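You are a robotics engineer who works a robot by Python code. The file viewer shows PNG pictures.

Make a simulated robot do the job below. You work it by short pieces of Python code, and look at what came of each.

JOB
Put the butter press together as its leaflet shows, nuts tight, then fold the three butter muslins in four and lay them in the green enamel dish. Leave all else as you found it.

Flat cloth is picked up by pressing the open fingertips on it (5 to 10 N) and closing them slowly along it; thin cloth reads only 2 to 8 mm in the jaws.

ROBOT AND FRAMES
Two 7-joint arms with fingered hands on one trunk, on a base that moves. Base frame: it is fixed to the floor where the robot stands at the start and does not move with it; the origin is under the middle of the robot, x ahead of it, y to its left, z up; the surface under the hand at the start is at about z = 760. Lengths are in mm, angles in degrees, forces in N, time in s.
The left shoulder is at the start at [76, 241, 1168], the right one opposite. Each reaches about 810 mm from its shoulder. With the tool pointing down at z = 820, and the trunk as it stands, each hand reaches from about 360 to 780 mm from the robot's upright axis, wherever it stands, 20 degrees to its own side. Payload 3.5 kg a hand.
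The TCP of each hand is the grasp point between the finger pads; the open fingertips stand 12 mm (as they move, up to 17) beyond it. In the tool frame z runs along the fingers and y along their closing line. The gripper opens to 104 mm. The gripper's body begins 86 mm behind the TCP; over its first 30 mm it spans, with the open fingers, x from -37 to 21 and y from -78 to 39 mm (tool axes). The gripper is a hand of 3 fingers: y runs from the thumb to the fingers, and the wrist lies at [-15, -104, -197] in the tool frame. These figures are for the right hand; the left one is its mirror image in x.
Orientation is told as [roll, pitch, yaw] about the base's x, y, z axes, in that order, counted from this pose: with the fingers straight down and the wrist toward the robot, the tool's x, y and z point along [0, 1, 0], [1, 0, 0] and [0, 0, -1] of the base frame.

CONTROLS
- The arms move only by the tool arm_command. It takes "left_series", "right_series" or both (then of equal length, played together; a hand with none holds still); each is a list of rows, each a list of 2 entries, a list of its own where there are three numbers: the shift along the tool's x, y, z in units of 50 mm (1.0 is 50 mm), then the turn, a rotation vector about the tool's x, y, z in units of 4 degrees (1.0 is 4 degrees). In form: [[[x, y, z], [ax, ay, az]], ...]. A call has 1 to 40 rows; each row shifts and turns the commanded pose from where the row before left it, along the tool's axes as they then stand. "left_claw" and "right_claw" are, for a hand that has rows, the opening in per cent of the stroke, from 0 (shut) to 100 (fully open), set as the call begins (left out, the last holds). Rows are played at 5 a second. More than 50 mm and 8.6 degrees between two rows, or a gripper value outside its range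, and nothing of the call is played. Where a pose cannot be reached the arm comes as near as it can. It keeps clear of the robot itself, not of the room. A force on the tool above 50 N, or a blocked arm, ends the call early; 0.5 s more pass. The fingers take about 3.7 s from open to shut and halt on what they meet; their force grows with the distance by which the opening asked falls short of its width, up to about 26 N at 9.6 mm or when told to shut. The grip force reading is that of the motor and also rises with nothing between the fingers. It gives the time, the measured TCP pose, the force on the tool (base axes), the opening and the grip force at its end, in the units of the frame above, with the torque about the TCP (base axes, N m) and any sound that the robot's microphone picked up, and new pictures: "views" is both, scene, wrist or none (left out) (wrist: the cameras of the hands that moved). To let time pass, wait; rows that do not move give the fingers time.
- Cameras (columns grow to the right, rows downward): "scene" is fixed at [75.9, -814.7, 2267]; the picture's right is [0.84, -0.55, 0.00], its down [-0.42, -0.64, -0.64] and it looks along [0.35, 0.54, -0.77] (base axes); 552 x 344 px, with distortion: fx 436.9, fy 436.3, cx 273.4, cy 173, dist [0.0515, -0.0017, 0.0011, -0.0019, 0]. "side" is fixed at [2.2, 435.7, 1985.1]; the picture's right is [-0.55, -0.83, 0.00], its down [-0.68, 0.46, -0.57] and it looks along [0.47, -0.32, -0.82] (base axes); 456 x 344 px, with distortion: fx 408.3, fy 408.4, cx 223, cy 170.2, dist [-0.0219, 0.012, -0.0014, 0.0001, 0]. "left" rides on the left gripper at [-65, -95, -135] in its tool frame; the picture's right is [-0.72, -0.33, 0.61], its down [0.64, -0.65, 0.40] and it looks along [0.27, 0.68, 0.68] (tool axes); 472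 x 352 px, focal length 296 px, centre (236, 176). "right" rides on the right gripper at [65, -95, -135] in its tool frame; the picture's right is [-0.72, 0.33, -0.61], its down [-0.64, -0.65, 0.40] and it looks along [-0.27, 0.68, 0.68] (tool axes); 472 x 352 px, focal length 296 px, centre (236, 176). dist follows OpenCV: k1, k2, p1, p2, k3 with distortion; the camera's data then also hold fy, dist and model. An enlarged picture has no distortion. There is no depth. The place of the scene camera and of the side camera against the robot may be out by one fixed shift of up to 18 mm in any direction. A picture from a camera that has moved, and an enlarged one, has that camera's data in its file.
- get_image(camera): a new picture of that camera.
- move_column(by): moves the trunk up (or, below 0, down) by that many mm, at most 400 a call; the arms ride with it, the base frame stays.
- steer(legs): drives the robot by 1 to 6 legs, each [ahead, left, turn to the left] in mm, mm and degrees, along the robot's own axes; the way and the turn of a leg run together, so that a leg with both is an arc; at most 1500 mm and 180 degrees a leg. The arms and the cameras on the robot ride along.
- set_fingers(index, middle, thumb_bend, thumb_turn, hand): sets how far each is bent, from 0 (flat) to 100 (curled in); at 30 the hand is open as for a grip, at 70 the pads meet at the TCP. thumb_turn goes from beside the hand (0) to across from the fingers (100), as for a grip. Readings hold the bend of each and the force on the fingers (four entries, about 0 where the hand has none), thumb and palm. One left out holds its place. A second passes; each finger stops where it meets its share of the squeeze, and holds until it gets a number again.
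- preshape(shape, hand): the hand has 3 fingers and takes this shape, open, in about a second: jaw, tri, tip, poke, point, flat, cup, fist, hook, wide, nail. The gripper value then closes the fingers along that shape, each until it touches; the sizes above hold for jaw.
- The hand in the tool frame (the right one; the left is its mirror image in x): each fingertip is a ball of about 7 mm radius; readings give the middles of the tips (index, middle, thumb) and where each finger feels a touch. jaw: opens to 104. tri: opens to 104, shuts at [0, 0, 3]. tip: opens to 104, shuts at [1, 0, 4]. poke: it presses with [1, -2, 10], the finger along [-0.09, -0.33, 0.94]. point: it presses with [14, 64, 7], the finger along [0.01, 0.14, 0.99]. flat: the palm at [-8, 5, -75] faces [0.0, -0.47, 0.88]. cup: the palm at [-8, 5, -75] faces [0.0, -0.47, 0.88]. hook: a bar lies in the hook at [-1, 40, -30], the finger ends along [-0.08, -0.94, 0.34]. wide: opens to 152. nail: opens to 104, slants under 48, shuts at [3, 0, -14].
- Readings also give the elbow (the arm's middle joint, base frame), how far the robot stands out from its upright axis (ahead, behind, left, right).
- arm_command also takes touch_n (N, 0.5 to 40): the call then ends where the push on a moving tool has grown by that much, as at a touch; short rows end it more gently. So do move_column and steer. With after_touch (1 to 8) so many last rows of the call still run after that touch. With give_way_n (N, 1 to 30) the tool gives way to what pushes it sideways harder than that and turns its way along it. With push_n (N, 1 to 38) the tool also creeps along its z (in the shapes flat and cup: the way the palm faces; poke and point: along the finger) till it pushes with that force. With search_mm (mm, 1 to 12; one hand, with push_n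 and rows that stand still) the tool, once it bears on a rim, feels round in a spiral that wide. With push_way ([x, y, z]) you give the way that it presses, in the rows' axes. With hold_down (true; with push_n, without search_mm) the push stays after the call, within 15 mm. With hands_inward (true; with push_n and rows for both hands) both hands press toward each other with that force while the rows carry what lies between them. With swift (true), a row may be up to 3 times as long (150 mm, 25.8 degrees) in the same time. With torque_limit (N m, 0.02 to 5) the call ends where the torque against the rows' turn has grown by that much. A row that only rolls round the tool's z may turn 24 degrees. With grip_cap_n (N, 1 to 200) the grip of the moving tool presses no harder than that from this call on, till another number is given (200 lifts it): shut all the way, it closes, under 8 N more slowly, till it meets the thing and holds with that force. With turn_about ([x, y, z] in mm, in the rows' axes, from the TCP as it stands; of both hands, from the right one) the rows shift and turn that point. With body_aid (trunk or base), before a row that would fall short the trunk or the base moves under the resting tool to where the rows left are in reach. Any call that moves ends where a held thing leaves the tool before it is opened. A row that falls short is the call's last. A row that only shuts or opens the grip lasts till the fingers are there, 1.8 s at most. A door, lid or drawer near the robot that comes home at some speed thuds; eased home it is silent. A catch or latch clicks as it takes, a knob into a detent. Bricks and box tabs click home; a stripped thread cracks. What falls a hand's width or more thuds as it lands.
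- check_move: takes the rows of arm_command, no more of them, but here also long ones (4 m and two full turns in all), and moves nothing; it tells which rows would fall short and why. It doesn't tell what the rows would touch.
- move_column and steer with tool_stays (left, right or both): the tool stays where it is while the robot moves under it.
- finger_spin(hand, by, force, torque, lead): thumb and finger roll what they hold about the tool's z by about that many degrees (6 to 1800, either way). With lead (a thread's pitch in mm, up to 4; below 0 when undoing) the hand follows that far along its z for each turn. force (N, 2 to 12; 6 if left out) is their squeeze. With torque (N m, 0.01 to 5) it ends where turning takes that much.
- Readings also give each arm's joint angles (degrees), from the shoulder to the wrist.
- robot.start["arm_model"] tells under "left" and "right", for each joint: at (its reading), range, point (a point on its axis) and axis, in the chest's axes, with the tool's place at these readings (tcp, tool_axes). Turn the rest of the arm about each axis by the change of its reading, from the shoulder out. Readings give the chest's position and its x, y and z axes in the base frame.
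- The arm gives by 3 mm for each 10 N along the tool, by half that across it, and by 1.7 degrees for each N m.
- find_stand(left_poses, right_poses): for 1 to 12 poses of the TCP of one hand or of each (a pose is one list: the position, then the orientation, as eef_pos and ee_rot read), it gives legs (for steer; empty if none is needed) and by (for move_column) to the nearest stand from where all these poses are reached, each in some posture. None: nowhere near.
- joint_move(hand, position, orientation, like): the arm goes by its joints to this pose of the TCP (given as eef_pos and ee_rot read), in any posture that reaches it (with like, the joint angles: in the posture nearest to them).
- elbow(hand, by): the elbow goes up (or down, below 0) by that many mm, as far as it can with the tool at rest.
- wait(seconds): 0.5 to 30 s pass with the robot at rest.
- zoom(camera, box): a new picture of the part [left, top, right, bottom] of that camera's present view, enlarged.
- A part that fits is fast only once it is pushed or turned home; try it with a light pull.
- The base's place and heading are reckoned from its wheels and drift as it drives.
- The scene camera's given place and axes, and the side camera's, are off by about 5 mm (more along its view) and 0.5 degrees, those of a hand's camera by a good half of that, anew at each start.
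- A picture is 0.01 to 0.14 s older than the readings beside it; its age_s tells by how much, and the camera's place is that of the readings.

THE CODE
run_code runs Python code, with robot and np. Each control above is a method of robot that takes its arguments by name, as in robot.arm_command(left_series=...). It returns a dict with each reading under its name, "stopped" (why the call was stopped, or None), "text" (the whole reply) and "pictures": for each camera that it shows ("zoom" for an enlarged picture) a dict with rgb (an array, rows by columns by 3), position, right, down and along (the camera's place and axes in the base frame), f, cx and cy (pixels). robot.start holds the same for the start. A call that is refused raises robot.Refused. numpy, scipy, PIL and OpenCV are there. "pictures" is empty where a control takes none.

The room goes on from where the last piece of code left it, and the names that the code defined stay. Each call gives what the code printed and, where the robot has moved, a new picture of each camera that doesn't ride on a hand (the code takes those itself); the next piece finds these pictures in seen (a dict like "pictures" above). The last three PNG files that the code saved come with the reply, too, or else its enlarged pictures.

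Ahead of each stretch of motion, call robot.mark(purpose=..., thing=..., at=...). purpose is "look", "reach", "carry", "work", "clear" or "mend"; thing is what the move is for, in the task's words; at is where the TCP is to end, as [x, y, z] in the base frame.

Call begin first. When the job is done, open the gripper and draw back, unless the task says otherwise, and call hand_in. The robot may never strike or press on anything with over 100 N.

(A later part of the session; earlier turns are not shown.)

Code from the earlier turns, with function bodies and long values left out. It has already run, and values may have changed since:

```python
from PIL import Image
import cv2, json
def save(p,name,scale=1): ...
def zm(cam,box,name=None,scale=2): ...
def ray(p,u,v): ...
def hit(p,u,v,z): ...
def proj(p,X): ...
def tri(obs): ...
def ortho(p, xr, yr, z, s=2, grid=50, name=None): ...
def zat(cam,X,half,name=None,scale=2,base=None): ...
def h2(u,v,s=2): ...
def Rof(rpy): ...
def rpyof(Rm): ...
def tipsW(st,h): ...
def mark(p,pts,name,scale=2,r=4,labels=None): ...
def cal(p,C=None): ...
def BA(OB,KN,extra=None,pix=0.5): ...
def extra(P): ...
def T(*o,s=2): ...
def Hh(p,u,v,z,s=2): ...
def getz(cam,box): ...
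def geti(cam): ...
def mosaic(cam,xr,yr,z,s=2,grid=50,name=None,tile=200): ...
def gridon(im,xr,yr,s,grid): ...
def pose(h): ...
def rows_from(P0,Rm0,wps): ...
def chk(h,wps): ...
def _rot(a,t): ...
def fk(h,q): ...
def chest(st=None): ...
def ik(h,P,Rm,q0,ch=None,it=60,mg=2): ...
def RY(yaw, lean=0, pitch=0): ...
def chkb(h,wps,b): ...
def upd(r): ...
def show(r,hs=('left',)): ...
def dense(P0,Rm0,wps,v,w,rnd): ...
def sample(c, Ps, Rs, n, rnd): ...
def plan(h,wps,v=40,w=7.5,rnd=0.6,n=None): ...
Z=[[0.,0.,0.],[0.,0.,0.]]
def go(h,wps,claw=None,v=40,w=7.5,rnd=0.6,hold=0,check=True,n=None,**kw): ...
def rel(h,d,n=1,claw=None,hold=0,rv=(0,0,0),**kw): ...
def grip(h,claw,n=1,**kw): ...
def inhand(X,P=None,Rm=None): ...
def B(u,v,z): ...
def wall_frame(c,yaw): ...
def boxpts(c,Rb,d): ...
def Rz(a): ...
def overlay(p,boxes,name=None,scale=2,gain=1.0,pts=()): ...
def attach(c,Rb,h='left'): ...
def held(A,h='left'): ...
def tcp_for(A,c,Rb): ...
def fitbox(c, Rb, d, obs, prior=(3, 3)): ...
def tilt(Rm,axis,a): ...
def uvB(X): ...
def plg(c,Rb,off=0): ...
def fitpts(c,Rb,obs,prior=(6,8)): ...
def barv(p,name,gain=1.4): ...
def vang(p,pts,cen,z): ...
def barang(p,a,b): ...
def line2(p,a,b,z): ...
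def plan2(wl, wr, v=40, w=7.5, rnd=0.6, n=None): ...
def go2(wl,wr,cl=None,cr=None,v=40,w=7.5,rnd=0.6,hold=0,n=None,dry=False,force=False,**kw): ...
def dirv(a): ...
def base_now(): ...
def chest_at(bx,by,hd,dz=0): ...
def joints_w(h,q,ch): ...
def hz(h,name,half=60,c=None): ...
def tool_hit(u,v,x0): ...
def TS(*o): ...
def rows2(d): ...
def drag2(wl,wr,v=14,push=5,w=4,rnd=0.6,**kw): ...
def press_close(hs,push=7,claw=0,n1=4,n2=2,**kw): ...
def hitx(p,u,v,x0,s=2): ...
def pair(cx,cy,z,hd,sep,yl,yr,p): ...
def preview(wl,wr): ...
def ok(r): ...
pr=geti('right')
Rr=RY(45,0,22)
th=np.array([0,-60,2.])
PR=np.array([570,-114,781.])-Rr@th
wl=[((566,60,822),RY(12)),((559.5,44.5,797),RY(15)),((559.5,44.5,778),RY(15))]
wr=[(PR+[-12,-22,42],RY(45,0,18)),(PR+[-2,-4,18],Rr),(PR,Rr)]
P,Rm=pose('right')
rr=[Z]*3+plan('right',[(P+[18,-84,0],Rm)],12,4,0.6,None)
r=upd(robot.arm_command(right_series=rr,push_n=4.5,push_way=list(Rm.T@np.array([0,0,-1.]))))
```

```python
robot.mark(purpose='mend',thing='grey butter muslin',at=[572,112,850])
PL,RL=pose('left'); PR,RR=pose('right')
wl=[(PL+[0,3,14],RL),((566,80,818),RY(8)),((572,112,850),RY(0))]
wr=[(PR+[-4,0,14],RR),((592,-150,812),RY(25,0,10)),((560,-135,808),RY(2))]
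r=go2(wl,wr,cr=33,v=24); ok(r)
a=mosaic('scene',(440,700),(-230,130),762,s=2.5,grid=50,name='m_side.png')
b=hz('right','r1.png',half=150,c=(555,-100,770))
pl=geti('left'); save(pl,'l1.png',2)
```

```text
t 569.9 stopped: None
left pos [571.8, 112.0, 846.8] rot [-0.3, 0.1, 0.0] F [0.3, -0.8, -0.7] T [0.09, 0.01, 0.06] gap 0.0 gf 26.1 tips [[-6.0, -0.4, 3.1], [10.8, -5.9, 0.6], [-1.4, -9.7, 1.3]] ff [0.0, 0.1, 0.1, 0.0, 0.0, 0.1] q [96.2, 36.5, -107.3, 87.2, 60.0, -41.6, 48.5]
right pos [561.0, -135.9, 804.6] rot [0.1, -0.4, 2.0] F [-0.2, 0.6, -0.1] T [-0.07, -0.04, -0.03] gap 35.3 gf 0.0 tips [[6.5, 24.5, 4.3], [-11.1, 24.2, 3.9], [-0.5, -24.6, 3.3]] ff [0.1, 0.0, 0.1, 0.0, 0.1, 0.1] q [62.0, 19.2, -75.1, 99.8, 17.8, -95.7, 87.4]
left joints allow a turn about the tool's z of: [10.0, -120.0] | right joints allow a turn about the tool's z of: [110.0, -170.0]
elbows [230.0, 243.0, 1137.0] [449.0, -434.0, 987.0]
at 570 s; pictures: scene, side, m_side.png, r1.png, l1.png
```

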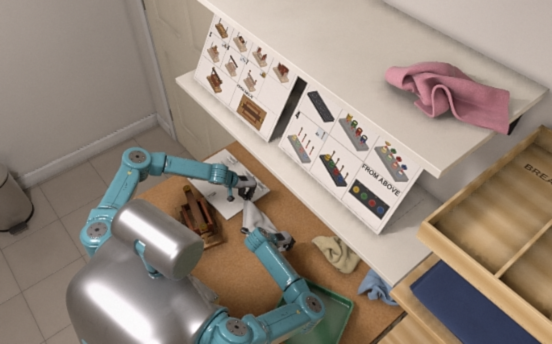

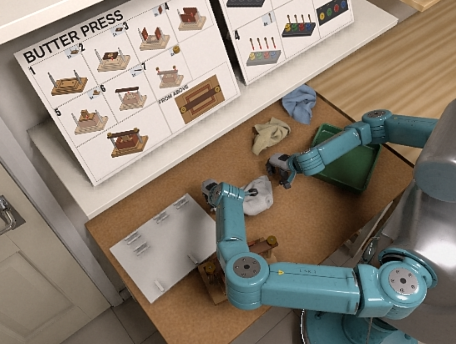

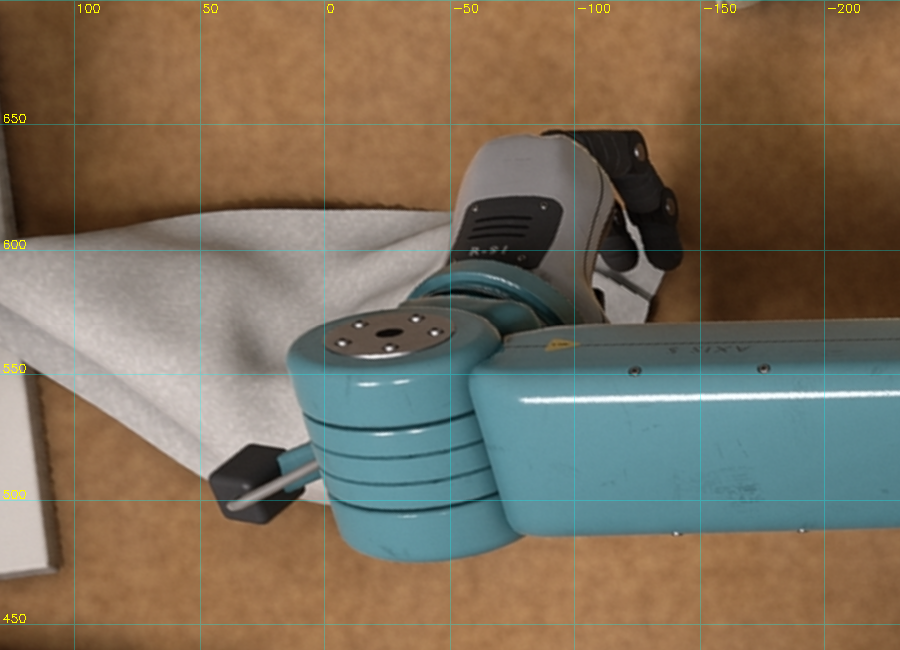

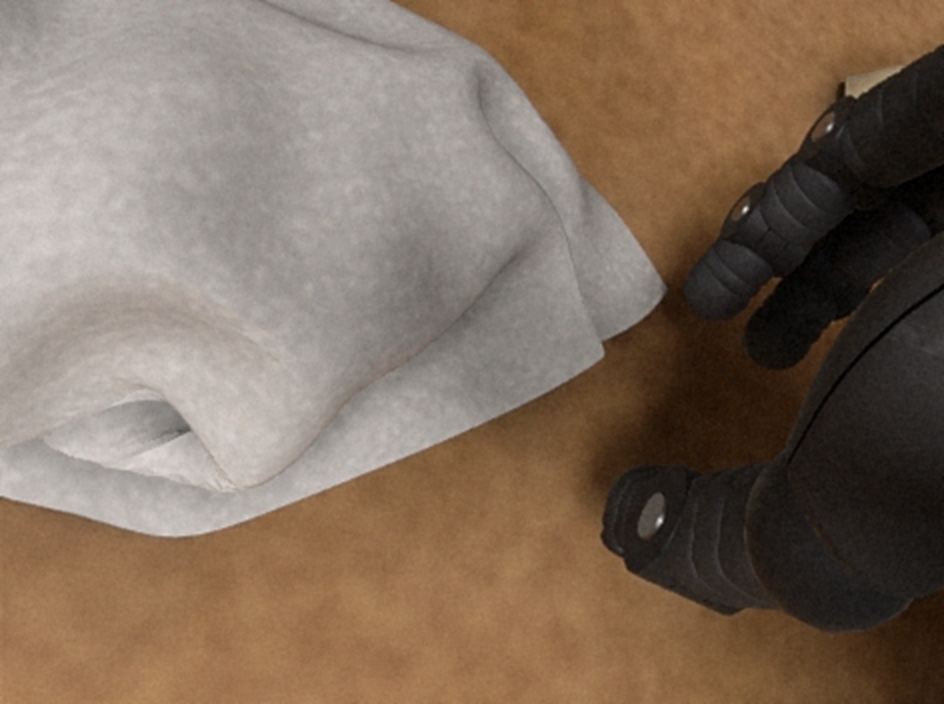

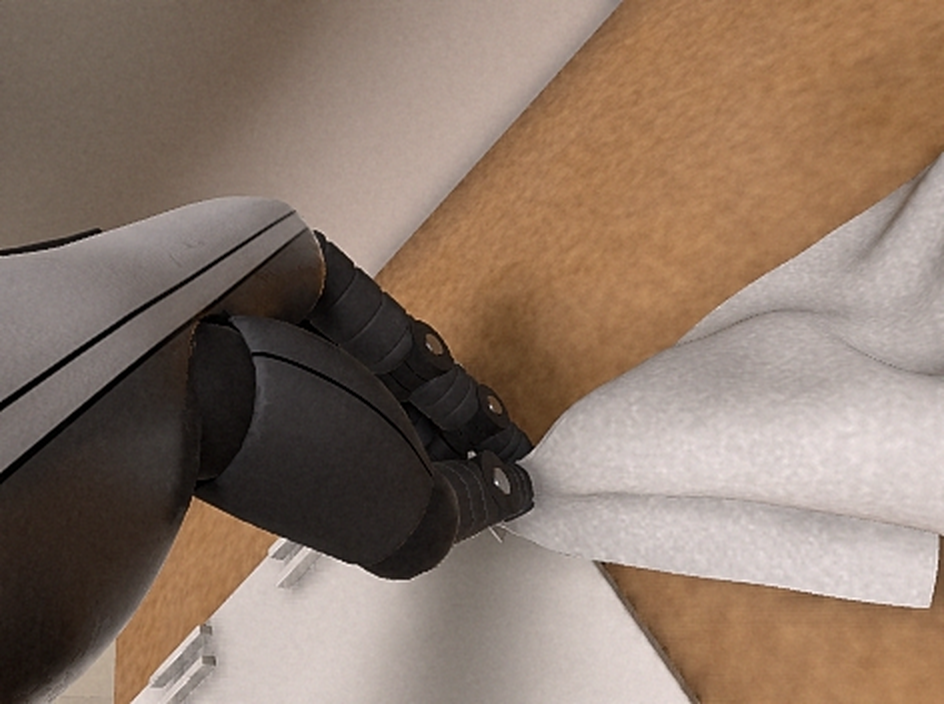

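```python
r=go('left',[((572,122,885),RY(-2))],v=20); ok(r)
b=hz('right','r1.png',half=150,c=(555,-100,770))
p2=zat('side',(560,-60,770),40,'s1.png'); p2['cam']='side'
```

```text
t 571.3 stopped: None
left pos [572.2, 122.3, 885.0] rot [0.1, 0.3, -1.9] F [-0.3, -0.6, -0.2] T [0.08, -0.02, 0.04] gap 0.0 gf 25.7 tips [[-6.0, -0.4, 3.1], [10.8, -5.9, 0.6], [-0.8, -8.7, 2.5]] ff [0.1, 0.0, 0.0, 0.0, 0.1, 0.0] q [100.2, 38.6, -105.7, 88.3, 67.1, -44.0, 40.8]
left joints allow a turn about the tool's z of: [80.0, -120.0]
at 571 s; pictures: scene, side, r1.png, s1.png
```

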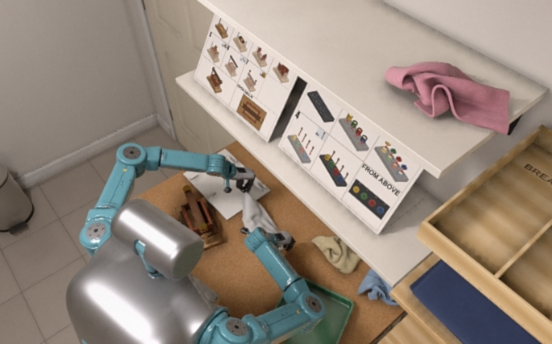

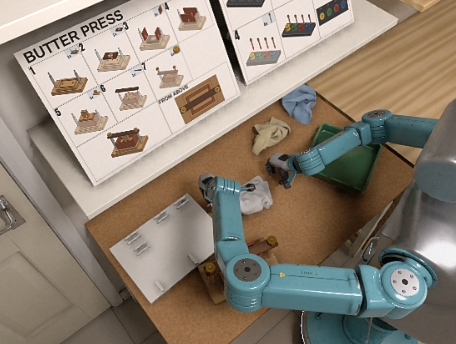

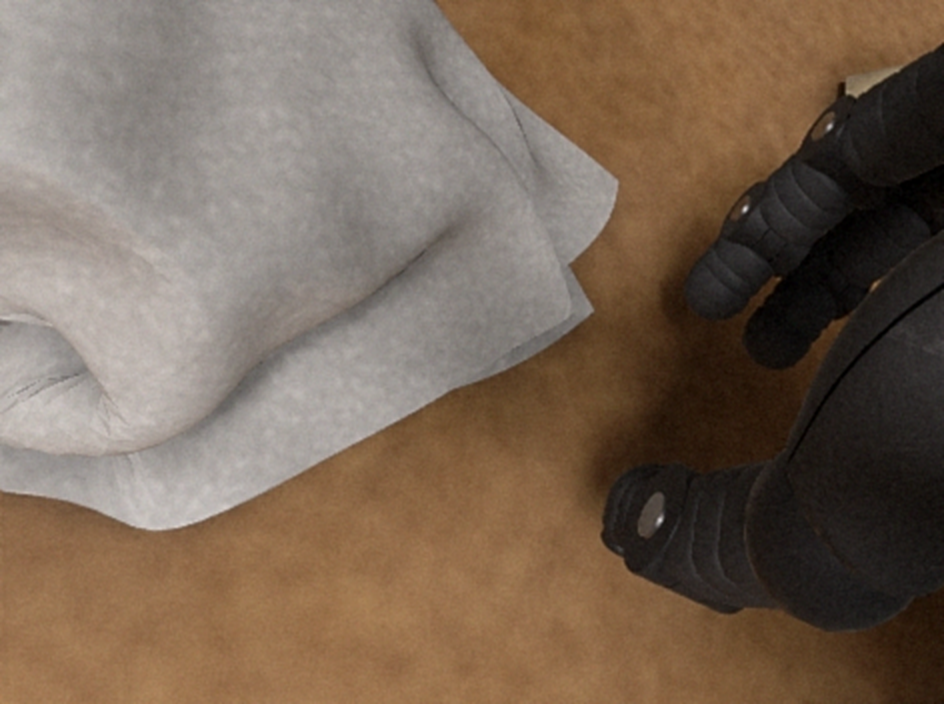

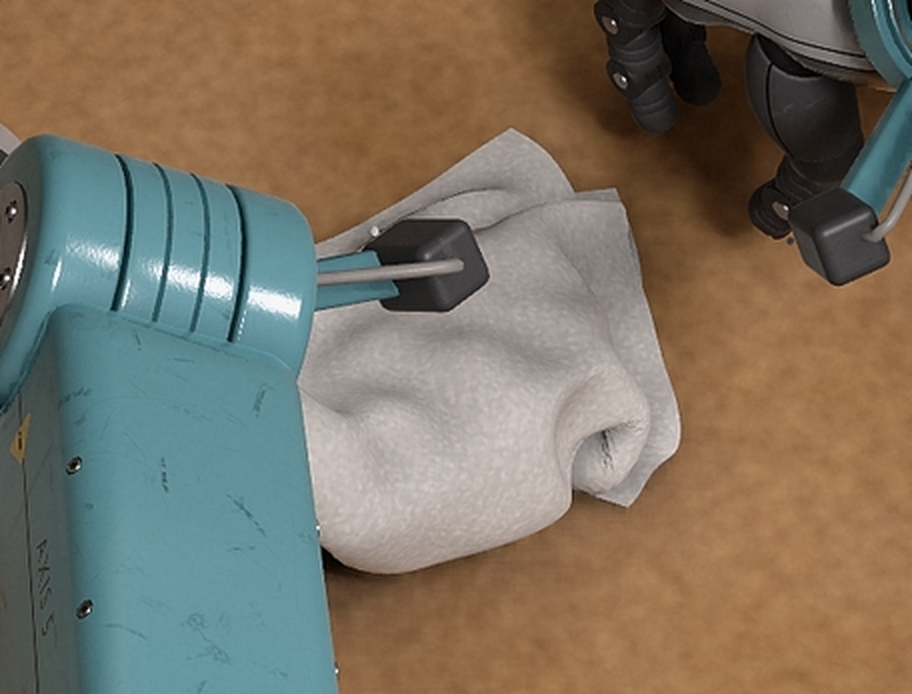

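```python
print('top',TS((b,568,315),(p2,621,203)),'under',TS((b,593,311),(p2,615,188)),'cusp',TS((b,618,183),(p2,511,127)),'edge',TS((b,160,529),(p2,679,445)))
c=hz('right','r2.png',half=60,c=(565,-100,768))
p3=zat('side',(560,-100,768),22,'s1.png'); p3['cam']='side'
for uv in [(455,390),(300,465),(460,215),(330,315),(230,385),(535,215)]: print(uv,Hh(b,*uv,768))
```

```text
top (array([ 576. , -113.4,  774. ]), array([0.9, 0.9])) under (array([ 585.5, -119.1,  766.5]), array([0.3, 0.3])) cusp (array([ 624.1, -107.5,  762.1]), array([0.6, 0.6])) edge (array([501.3, -79.3, 767.1]), array([0.1, 0.1]))
(455, 390) [ 548.9 -103.7  768. ]
(300, 465) [520.8 -89.6 768. ]
(460, 215) [580.9 -82.1 768. ]
(330, 315) [545.3 -76.2 768. ]
(230, 385) [524.6 -71.9 768. ]
(535, 215) [594.  -94.7 768. ]
at 571 s; pictures: r2.png, s1.png
```

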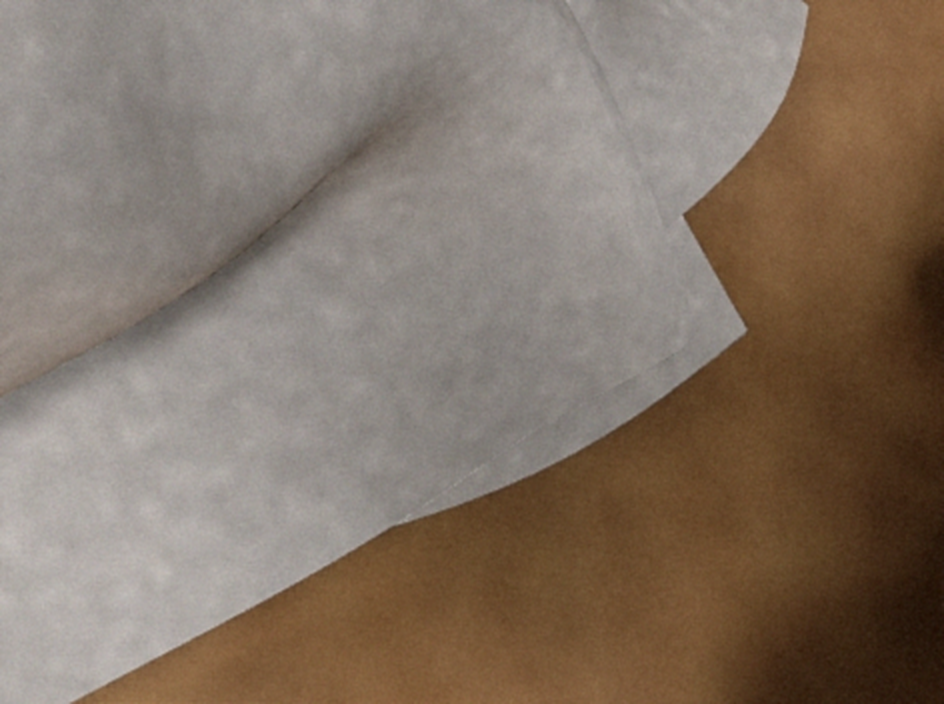

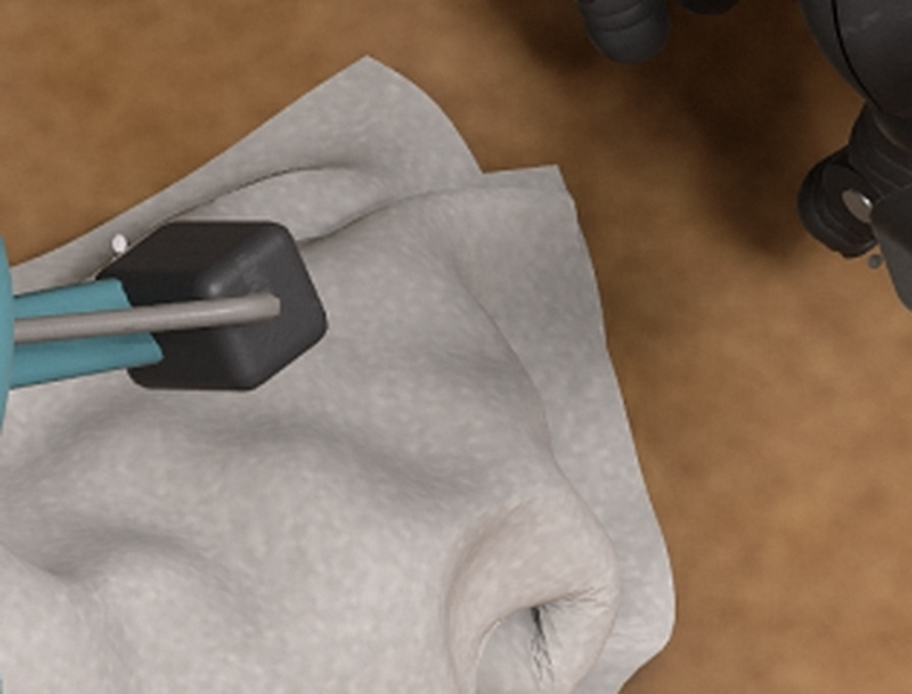

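```python
robot.mark(purpose='mend',thing='grey butter muslin',at=[550,-88,772])
r=go('right',[((551,-93,799),RY(-15)),((550,-88,787),RY(-18)),((550,-88,775.5),RY(-18))],v=20); ok(r)
c=hz('right','r2.png',half=80)
```

```text
t 572.8 stopped: None
right pos [550.4, -87.9, 775.6] rot [-0.3, 0.1, -17.9] F [-0.8, -0.1, 0.2] T [0.02, -0.09, 0.01] gap 35.3 gf 0.1 tips [[6.5, 24.5, 4.3], [-11.1, 24.2, 3.9], [-0.5, -24.6, 3.3]] ff [0.1, 0.1, 0.0, 0.0, 0.0, 0.0] q [59.9, 1.7, -73.5, 78.1, 12.1, -103.1, 100.9]
right joints allow a turn about the tool's z of: [50.0, -160.0]
at 573 s; pictures: scene, side, r2.png
```

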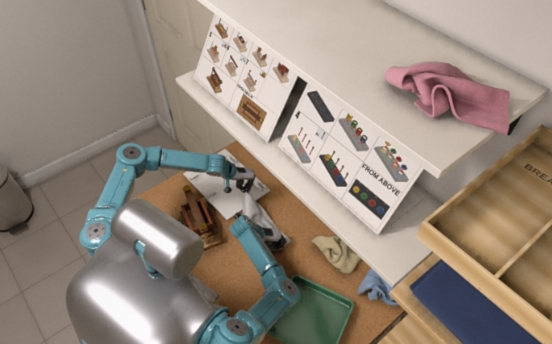

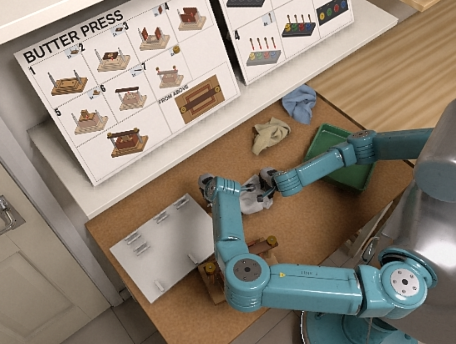

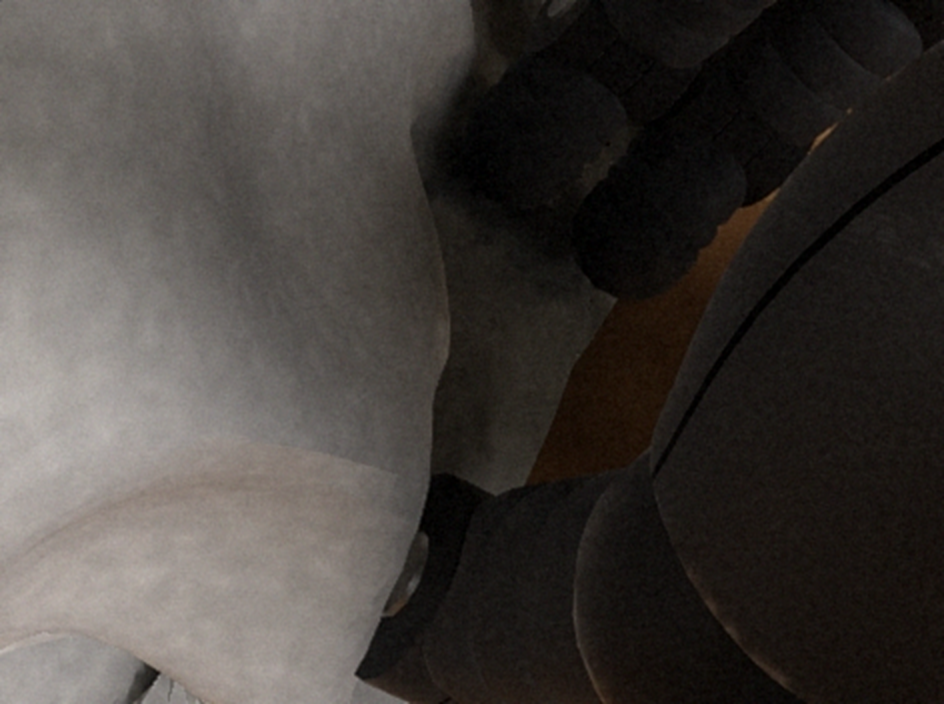

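```python
r=press_close(('right',),push=6,n1=4); ok(r)
c=hz('right','r2.png',half=80)
p3=zat('side',(560,-90,768),25,'s1.png'); p3['cam']='side'
```

```text
t 574.3 stopped: None
right pos [550.6, -87.5, 773.4] rot [-0.2, 0.0, -17.8] F [-1.5, -0.9, 7.8] T [-0.04, -0.06, -0.01] gap 31.1 gf 0.1 tips [[6.5, 24.5, 4.3], [-11.1, 24.2, 3.9], [-0.5, -24.6, 3.3]] ff [0.1, 0.1, 0.1, 0.1, 0.0, 0.1] q [59.7, 1.6, -73.6, 77.7, 11.8, -102.5, 100.9]
left_mean force: [-0.18, -0.53, -0.07] | right_mean force: [-1.14, -0.42, 4.72] | right joints allow a turn about the tool's z of: [50.0, -160.0]
t 576.6 stopped: None
right pos [550.1, -87.1, 773.9] rot [0.1, 0.0, -18.2] F [0.7, 1.2, 4.8] T [0.01, 0.02, -0.01] gap 0.0 gf 25.7 tips [[7.7, 2.1, 5.0], [-9.1, 4.2, 3.6], [-1.7, -10.0, 4.2]] ff [0.1, 0.1, 0.0, 0.0, 0.0, 0.1] q [59.6, 1.6, -73.4, 77.9, 11.7, -102.8, 101.3]
left_mean force: [-0.17, -0.49, -0.06] | right_mean force: [0.01, 1.05, 4.95] | right joints allow a turn about the tool's z of: [50.0, -170.0]
at 577 s; pictures: scene, side, r2.png, s1.png
```

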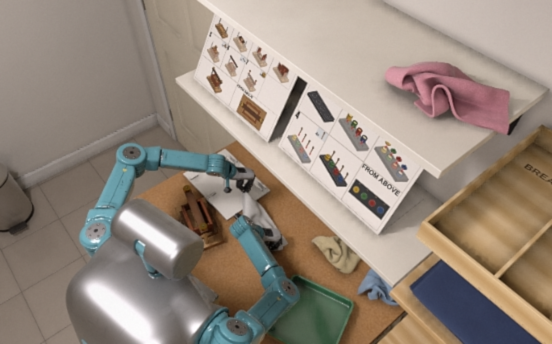

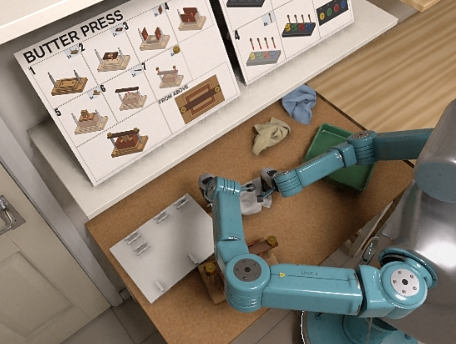

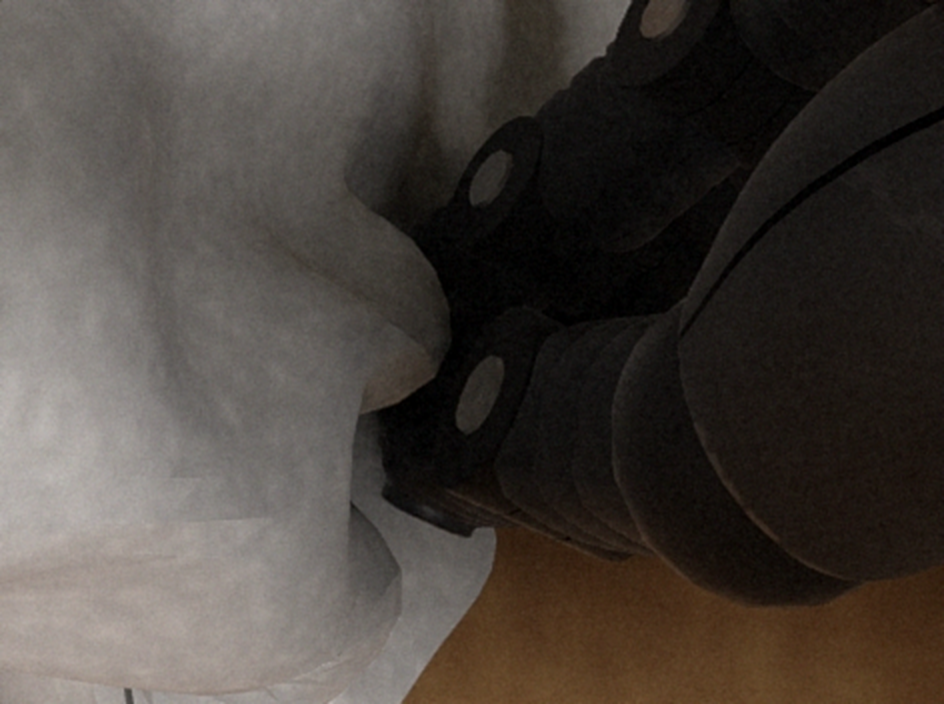

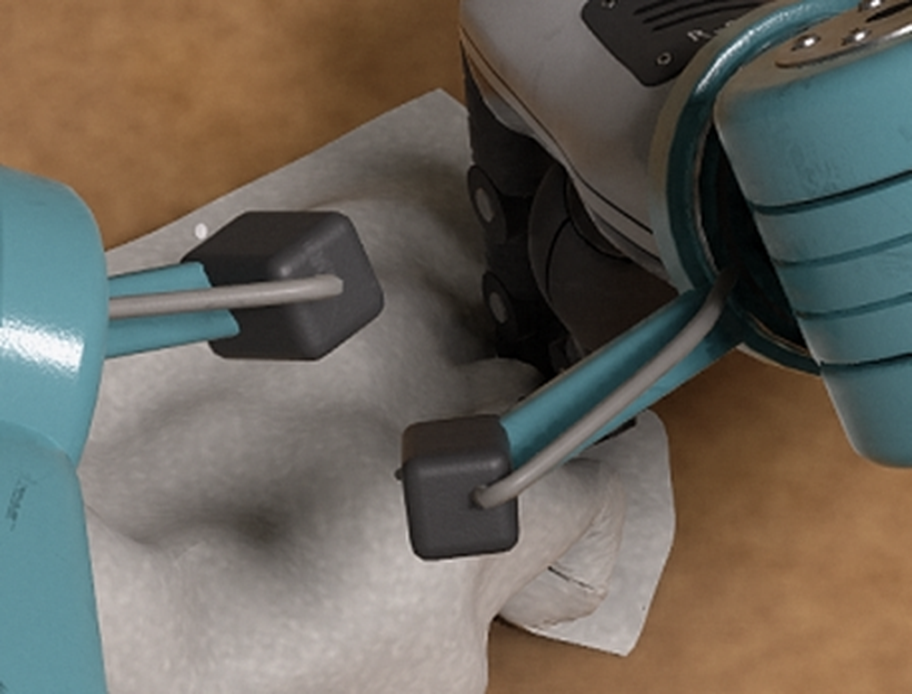

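```python
robot.mark(purpose='mend',thing='grey butter muslin',at=[660,60,1045])
PL,RL=pose('left'); PR,RR=pose('right')
w1=((PL+[0,-6,3],RL),(PR+[0,-3,22],RY(-14,0,2)))
w2=pair(575,-25,900,0,238,-4,2,14)
w3=pair(620,-52,985,0,244,-5,8,31)
w4=pair(660,-62,1045,0,246,-5,10,42)
wl=[w1[0],w2[0],w3[0],w4[0]]; wr=[w1[1],w2[1],w3[1],w4[1]]
preview(wl,wr)
S=go2(wl,wr,v=30,dry=True)
```

```text
left [572. 116. 888.] [ 100.   38. -106.   89.   66.  -45.   42.] 0.1 0.0 [[223.0, 249.0, 1157.0], [469.0, 135.0, 1086.0]]
left [575.  94. 900.] [  96.   44. -104.  101.   40.  -39.   61.] 0.0 0.0 [[200.0, 264.0, 1141.0], [427.0, 119.0, 1066.0]]
left [620.  70. 985.] [ 95.  43. -95. 103.  22. -38.  72.] 0.0 0.0 [[204.0, 261.0, 1137.0], [431.0, 102.0, 1100.0]]
left [ 660.   61. 1045.] [ 93.  39. -88.  98.  11. -36.  77.] 0.1 0.0 [[220.0, 250.0, 1132.0], [453.0, 94.0, 1122.0]]
right [550. -90. 796.] [  61.    4.  -74.   84.   12. -105.   99.] 0.0 0.0 [[426.0, -357.0, 978.0], [438.0, -78.0, 989.0]]
right [ 575. -144.  900.] [  69.   21.  -75.  112.   11. -107.   88.] 0.0 0.0 [[467.0, -437.0, 1018.0], [427.0, -164.0, 1066.0]]
right [ 620. -174.  985.] [  76.   32.  -77.  122.    4. -101.   83.] 0.0 0.0 [[482.0, -488.0, 1058.0], [433.0, -216.0, 1100.0]]
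right [ 660. -185. 1045.] [ 80.  37. -76. 122.  -2. -94.  81.] 0.1 0.0 [[485.0, -512.0, 1082.0], [456.0, -236.0, 1122.0]]
ok 13 rows
at 577 s; pictures: scene, side
```

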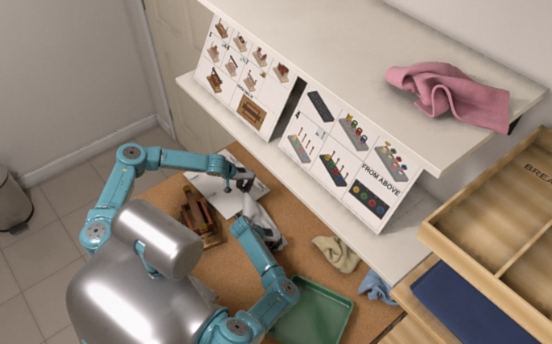

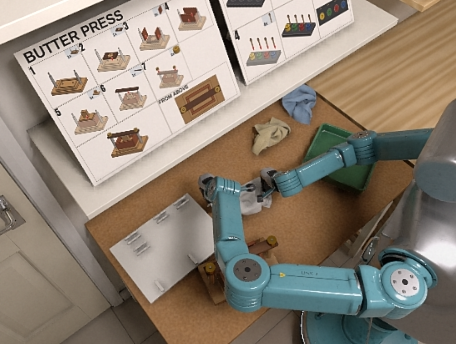

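```python
r=go2(wl,wr,v=30,hold=2); ok(r)
def both(name='hands.png'):
    global pl,pr
    pl=geti('left'); pr=geti('right'); pl['cam']='left'; pr['cam']='right'
    im=np.hstack([pl['rgb'],pr['rgb']]); Image.fromarray(cv2.resize(im,None,fx=2,fy=2,interpolation=cv2.INTER_CUBIC)).save(name)
both()
ps=zat('side',(670,-62,900),85,'s1.png'); ps['cam']='side'
pc=zat('scene',(670,-62,900),85,'s2.png'); pc['cam']='scene'
```

```text
t 579.7 stopped: None
left pos [659.0, 60.3, 1044.8] rot [0.2, -42.1, -5.4] F [-1.5, 1.1, -0.1] T [-0.01, -0.02, -0.13] gap 0.0 gf 26.3 tips [[-6.0, -0.4, 3.1], [10.9, -7.0, 0.1], [-0.8, -8.7, 2.5]] ff [0.0, 0.0, 0.0, 0.0, 0.0, 0.1] q [91.5, 39.0, -86.7, 98.3, 11.5, -35.6, 75.6]
right pos [660.5, -184.7, 1042.7] rot [-0.3, -41.9, 10.3] F [0.2, -1.4, 0.6] T [0.06, 0.12, 0.21] gap 0.0 gf 26.0 tips [[7.3, 0.6, 3.5], [-9.1, 4.2, 3.6], [-4.2, -9.6, 4.0]] ff [0.1, 0.0, 0.1, 0.0, 0.0, 0.1] q [79.2, 36.6, -75.7, 121.6, -2.1, -93.2, 80.2]
left_mean force: [-1.69, 1.13, -0.08] | right_mean force: [0.21, -1.23, 0.47] | left joints allow a turn about the tool's z of: [330.0, -180.0] | right joints allow a turn about the tool's z of: [90.0, -270.0]
elbows [219.0, 250.0, 1128.0] [484.0, -511.0, 1078.0]
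at 582 s; pictures: scene, side, hands.png, s1.png, s2.png
```

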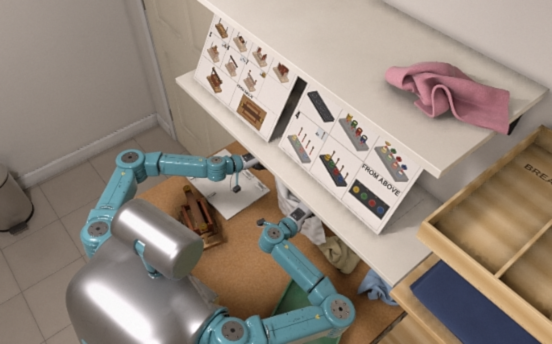

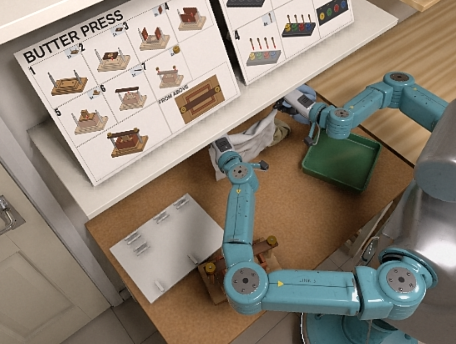

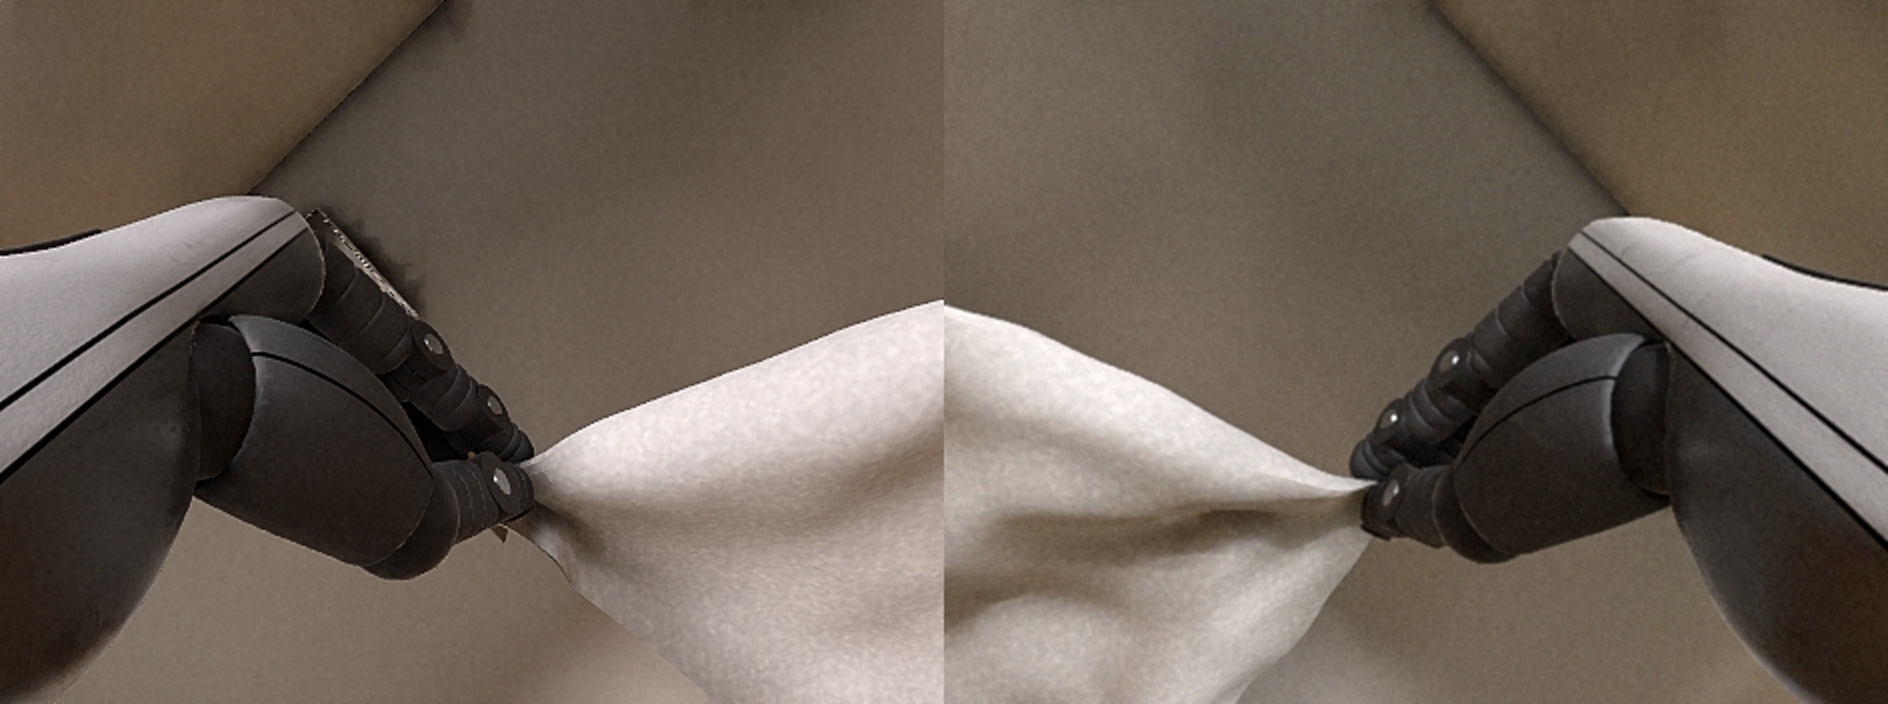

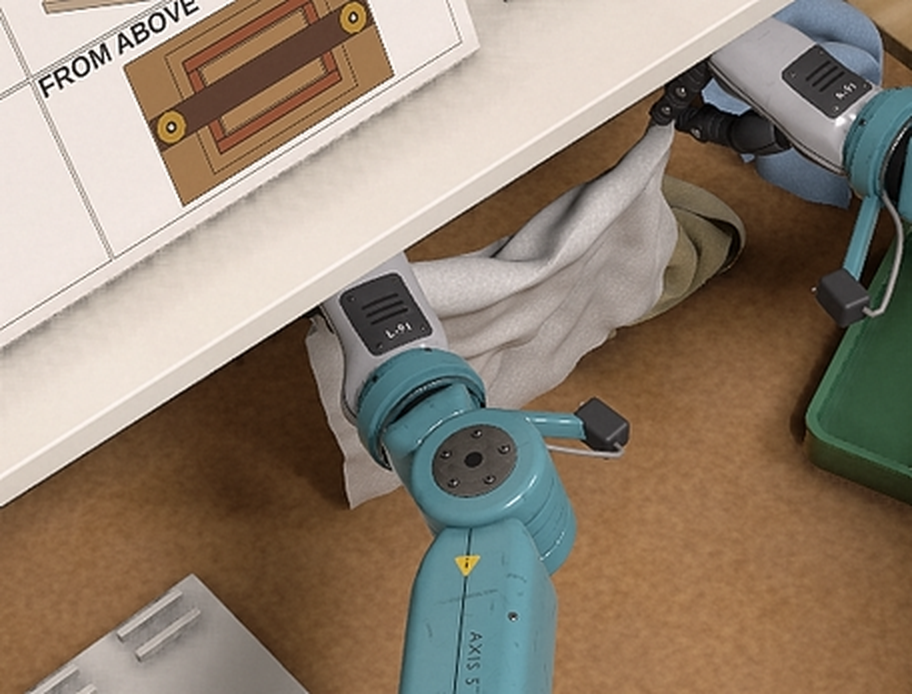

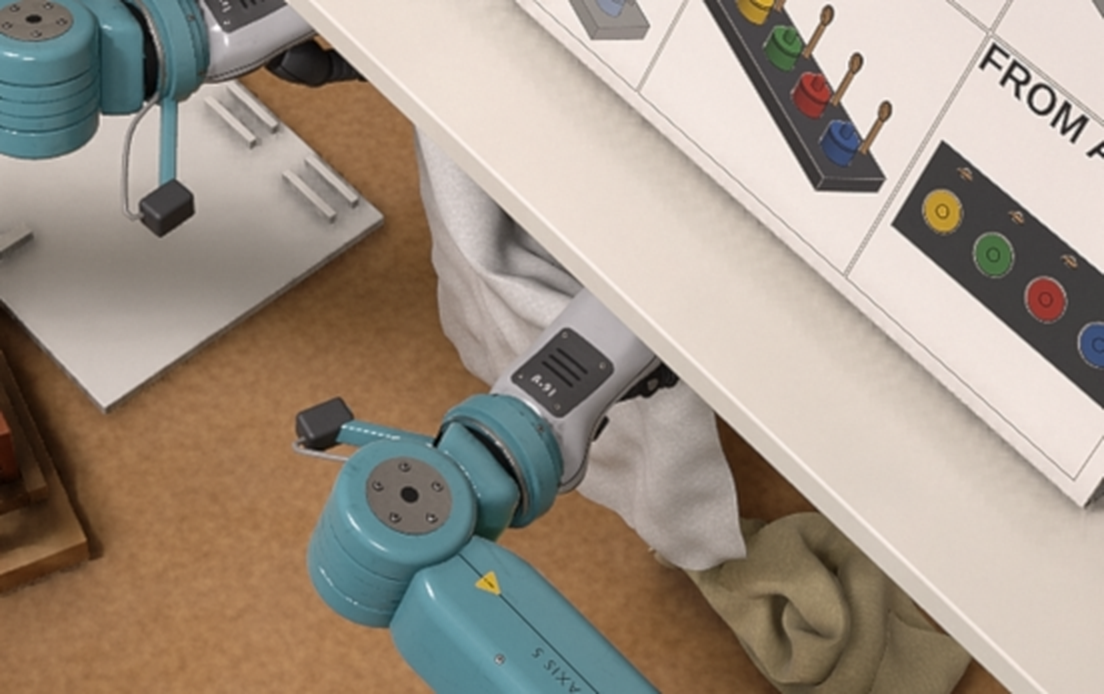

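```python
pa=zat('side',(680,-150,800),40,'s1.png'); pa['cam']='side'
pb=zat('scene',(680,-170,800),35,'s2.png'); pb['cam']='scene'
pd=zat('side',(670,60,800),35,'s3.png'); pd['cam']='side'
```

```text
at 582 s; pictures: s1.png, s2.png, s3.png
```

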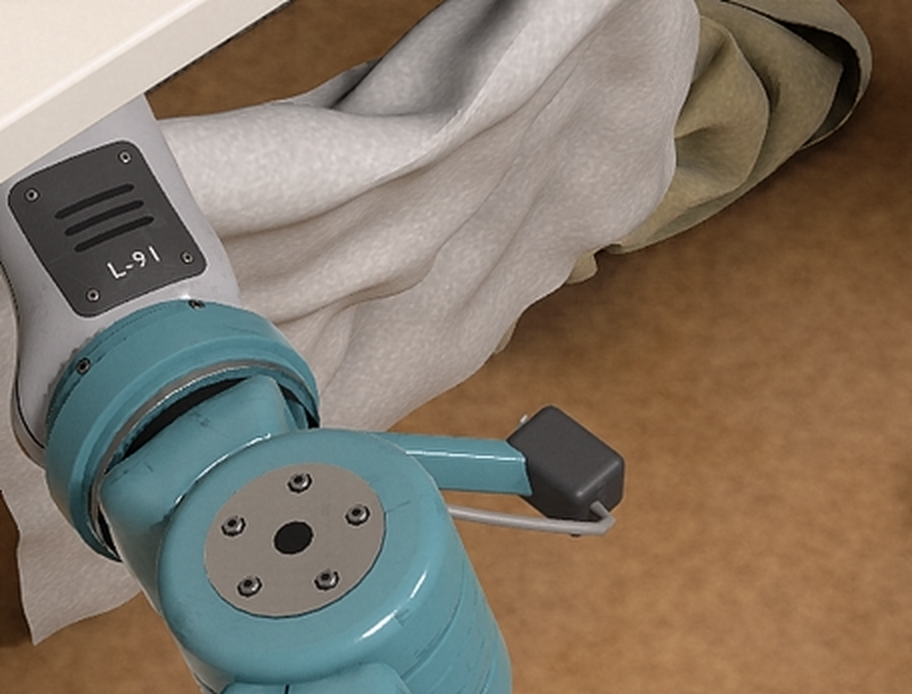

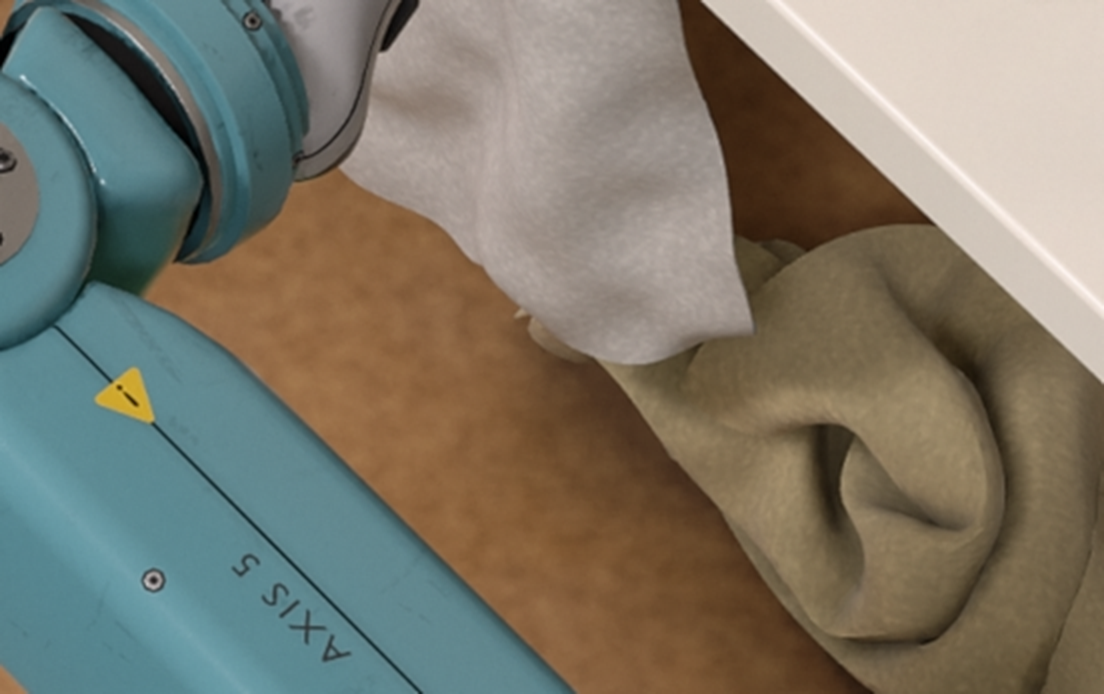

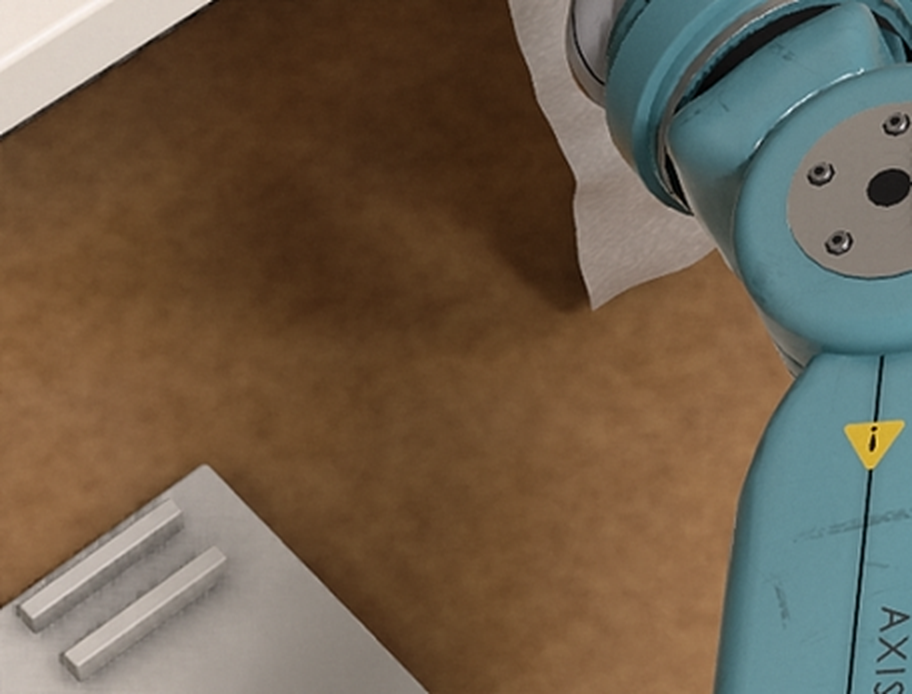

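```python
for z in (762,770,780,790): print(z,'L',Hh(pd,594,309,z),'R',Hh(pb,754,333,z),'Rmid',Hh(pb,630,365,z),'mid',Hh(pa,400,420,z),Hh(pb,360,185,z))
```

```text
762 L [685.9  20.4 762. ] R [ 743.3 -194.2  762. ] Rmid [ 712.2 -184.5  762. ] mid [ 692.9 -124.8  762. ] [ 686.7 -105.9  762. ]
770 L [681.5  23.2 770. ] R [ 739.8 -197.5  770. ] Rmid [ 708.9 -187.8  770. ] mid [ 688.4 -121.1  770. ] [ 683.5 -109.7  770. ]
780 L [675.9  26.6 780. ] R [ 735.4 -201.6  780. ] Rmid [ 704.7 -192.   780. ] mid [ 682.8 -116.4  780. ] [ 679.5 -114.4  780. ]
790 L [670.4  30.1 790. ] R [ 731.  -205.7  790. ] Rmid [ 700.5 -196.2  790. ] mid [ 677.2 -111.8  790. ] [ 675.5 -119.1  790. ]
at 582 s; pictures: none, as the robot has not moved
```

```python
robot.mark(purpose='work',thing='grey butter muslin',at=[632,72,1046])
w=pair(632,-62,1046,0,268,-4,6,40)
r=go2([w[0]],[w[1]],v=14,hold=3); ok(r)
both()
ps=zat('side',(640,-62,900),85,'s1.png'); ps['cam']='side'
pc=zat('scene',(640,-62,880),80,'s2.png'); pc['cam']='scene'
```

```text
t 584.0 stopped: None
left pos [632.0, 72.3, 1045.6] rot [-0.3, -40.1, -3.8] F [-1.4, 0.0, -0.3] T [0.01, -0.07, -0.02] gap 0.0 gf 26.4 tips [[-6.0, -0.4, 3.1], [10.9, -7.0, 0.1], [-1.3, -9.4, 1.8]] ff [0.1, 0.0, 0.0, 0.0, 0.0, 0.1] q [92.6, 43.8, -87.0, 104.8, 14.9, -39.1, 74.6]
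right pos [632.4, -196.2, 1045.8] rot [-0.2, -40.2, 6.2] F [-0.4, -0.5, 0.9] T [0.02, 0.14, 0.09] gap 0.0 gf 25.9 tips [[7.3, 0.6, 3.5], [-9.1, 4.2, 3.6], [-4.2, -9.6, 4.0]] ff [0.0, 0.0, 0.0, 0.0, 0.0, 0.1] q [79.8, 34.9, -75.8, 126.5, -1.0, -104.0, 80.9]
left_mean force: [-1.59, 0.12, 0.16] | right_mean force: [-0.13, -0.61, 0.95] | left joints allow a turn about the tool's z of: [330.0, -150.0] | right joints allow a turn about the tool's z of: [80.0, -280.0]
elbows [199.1, 264.0, 1134.0] [486.0, -502.0, 1079.0]
at 585 s; pictures: scene, side, hands.png, s1.png, s2.png
```

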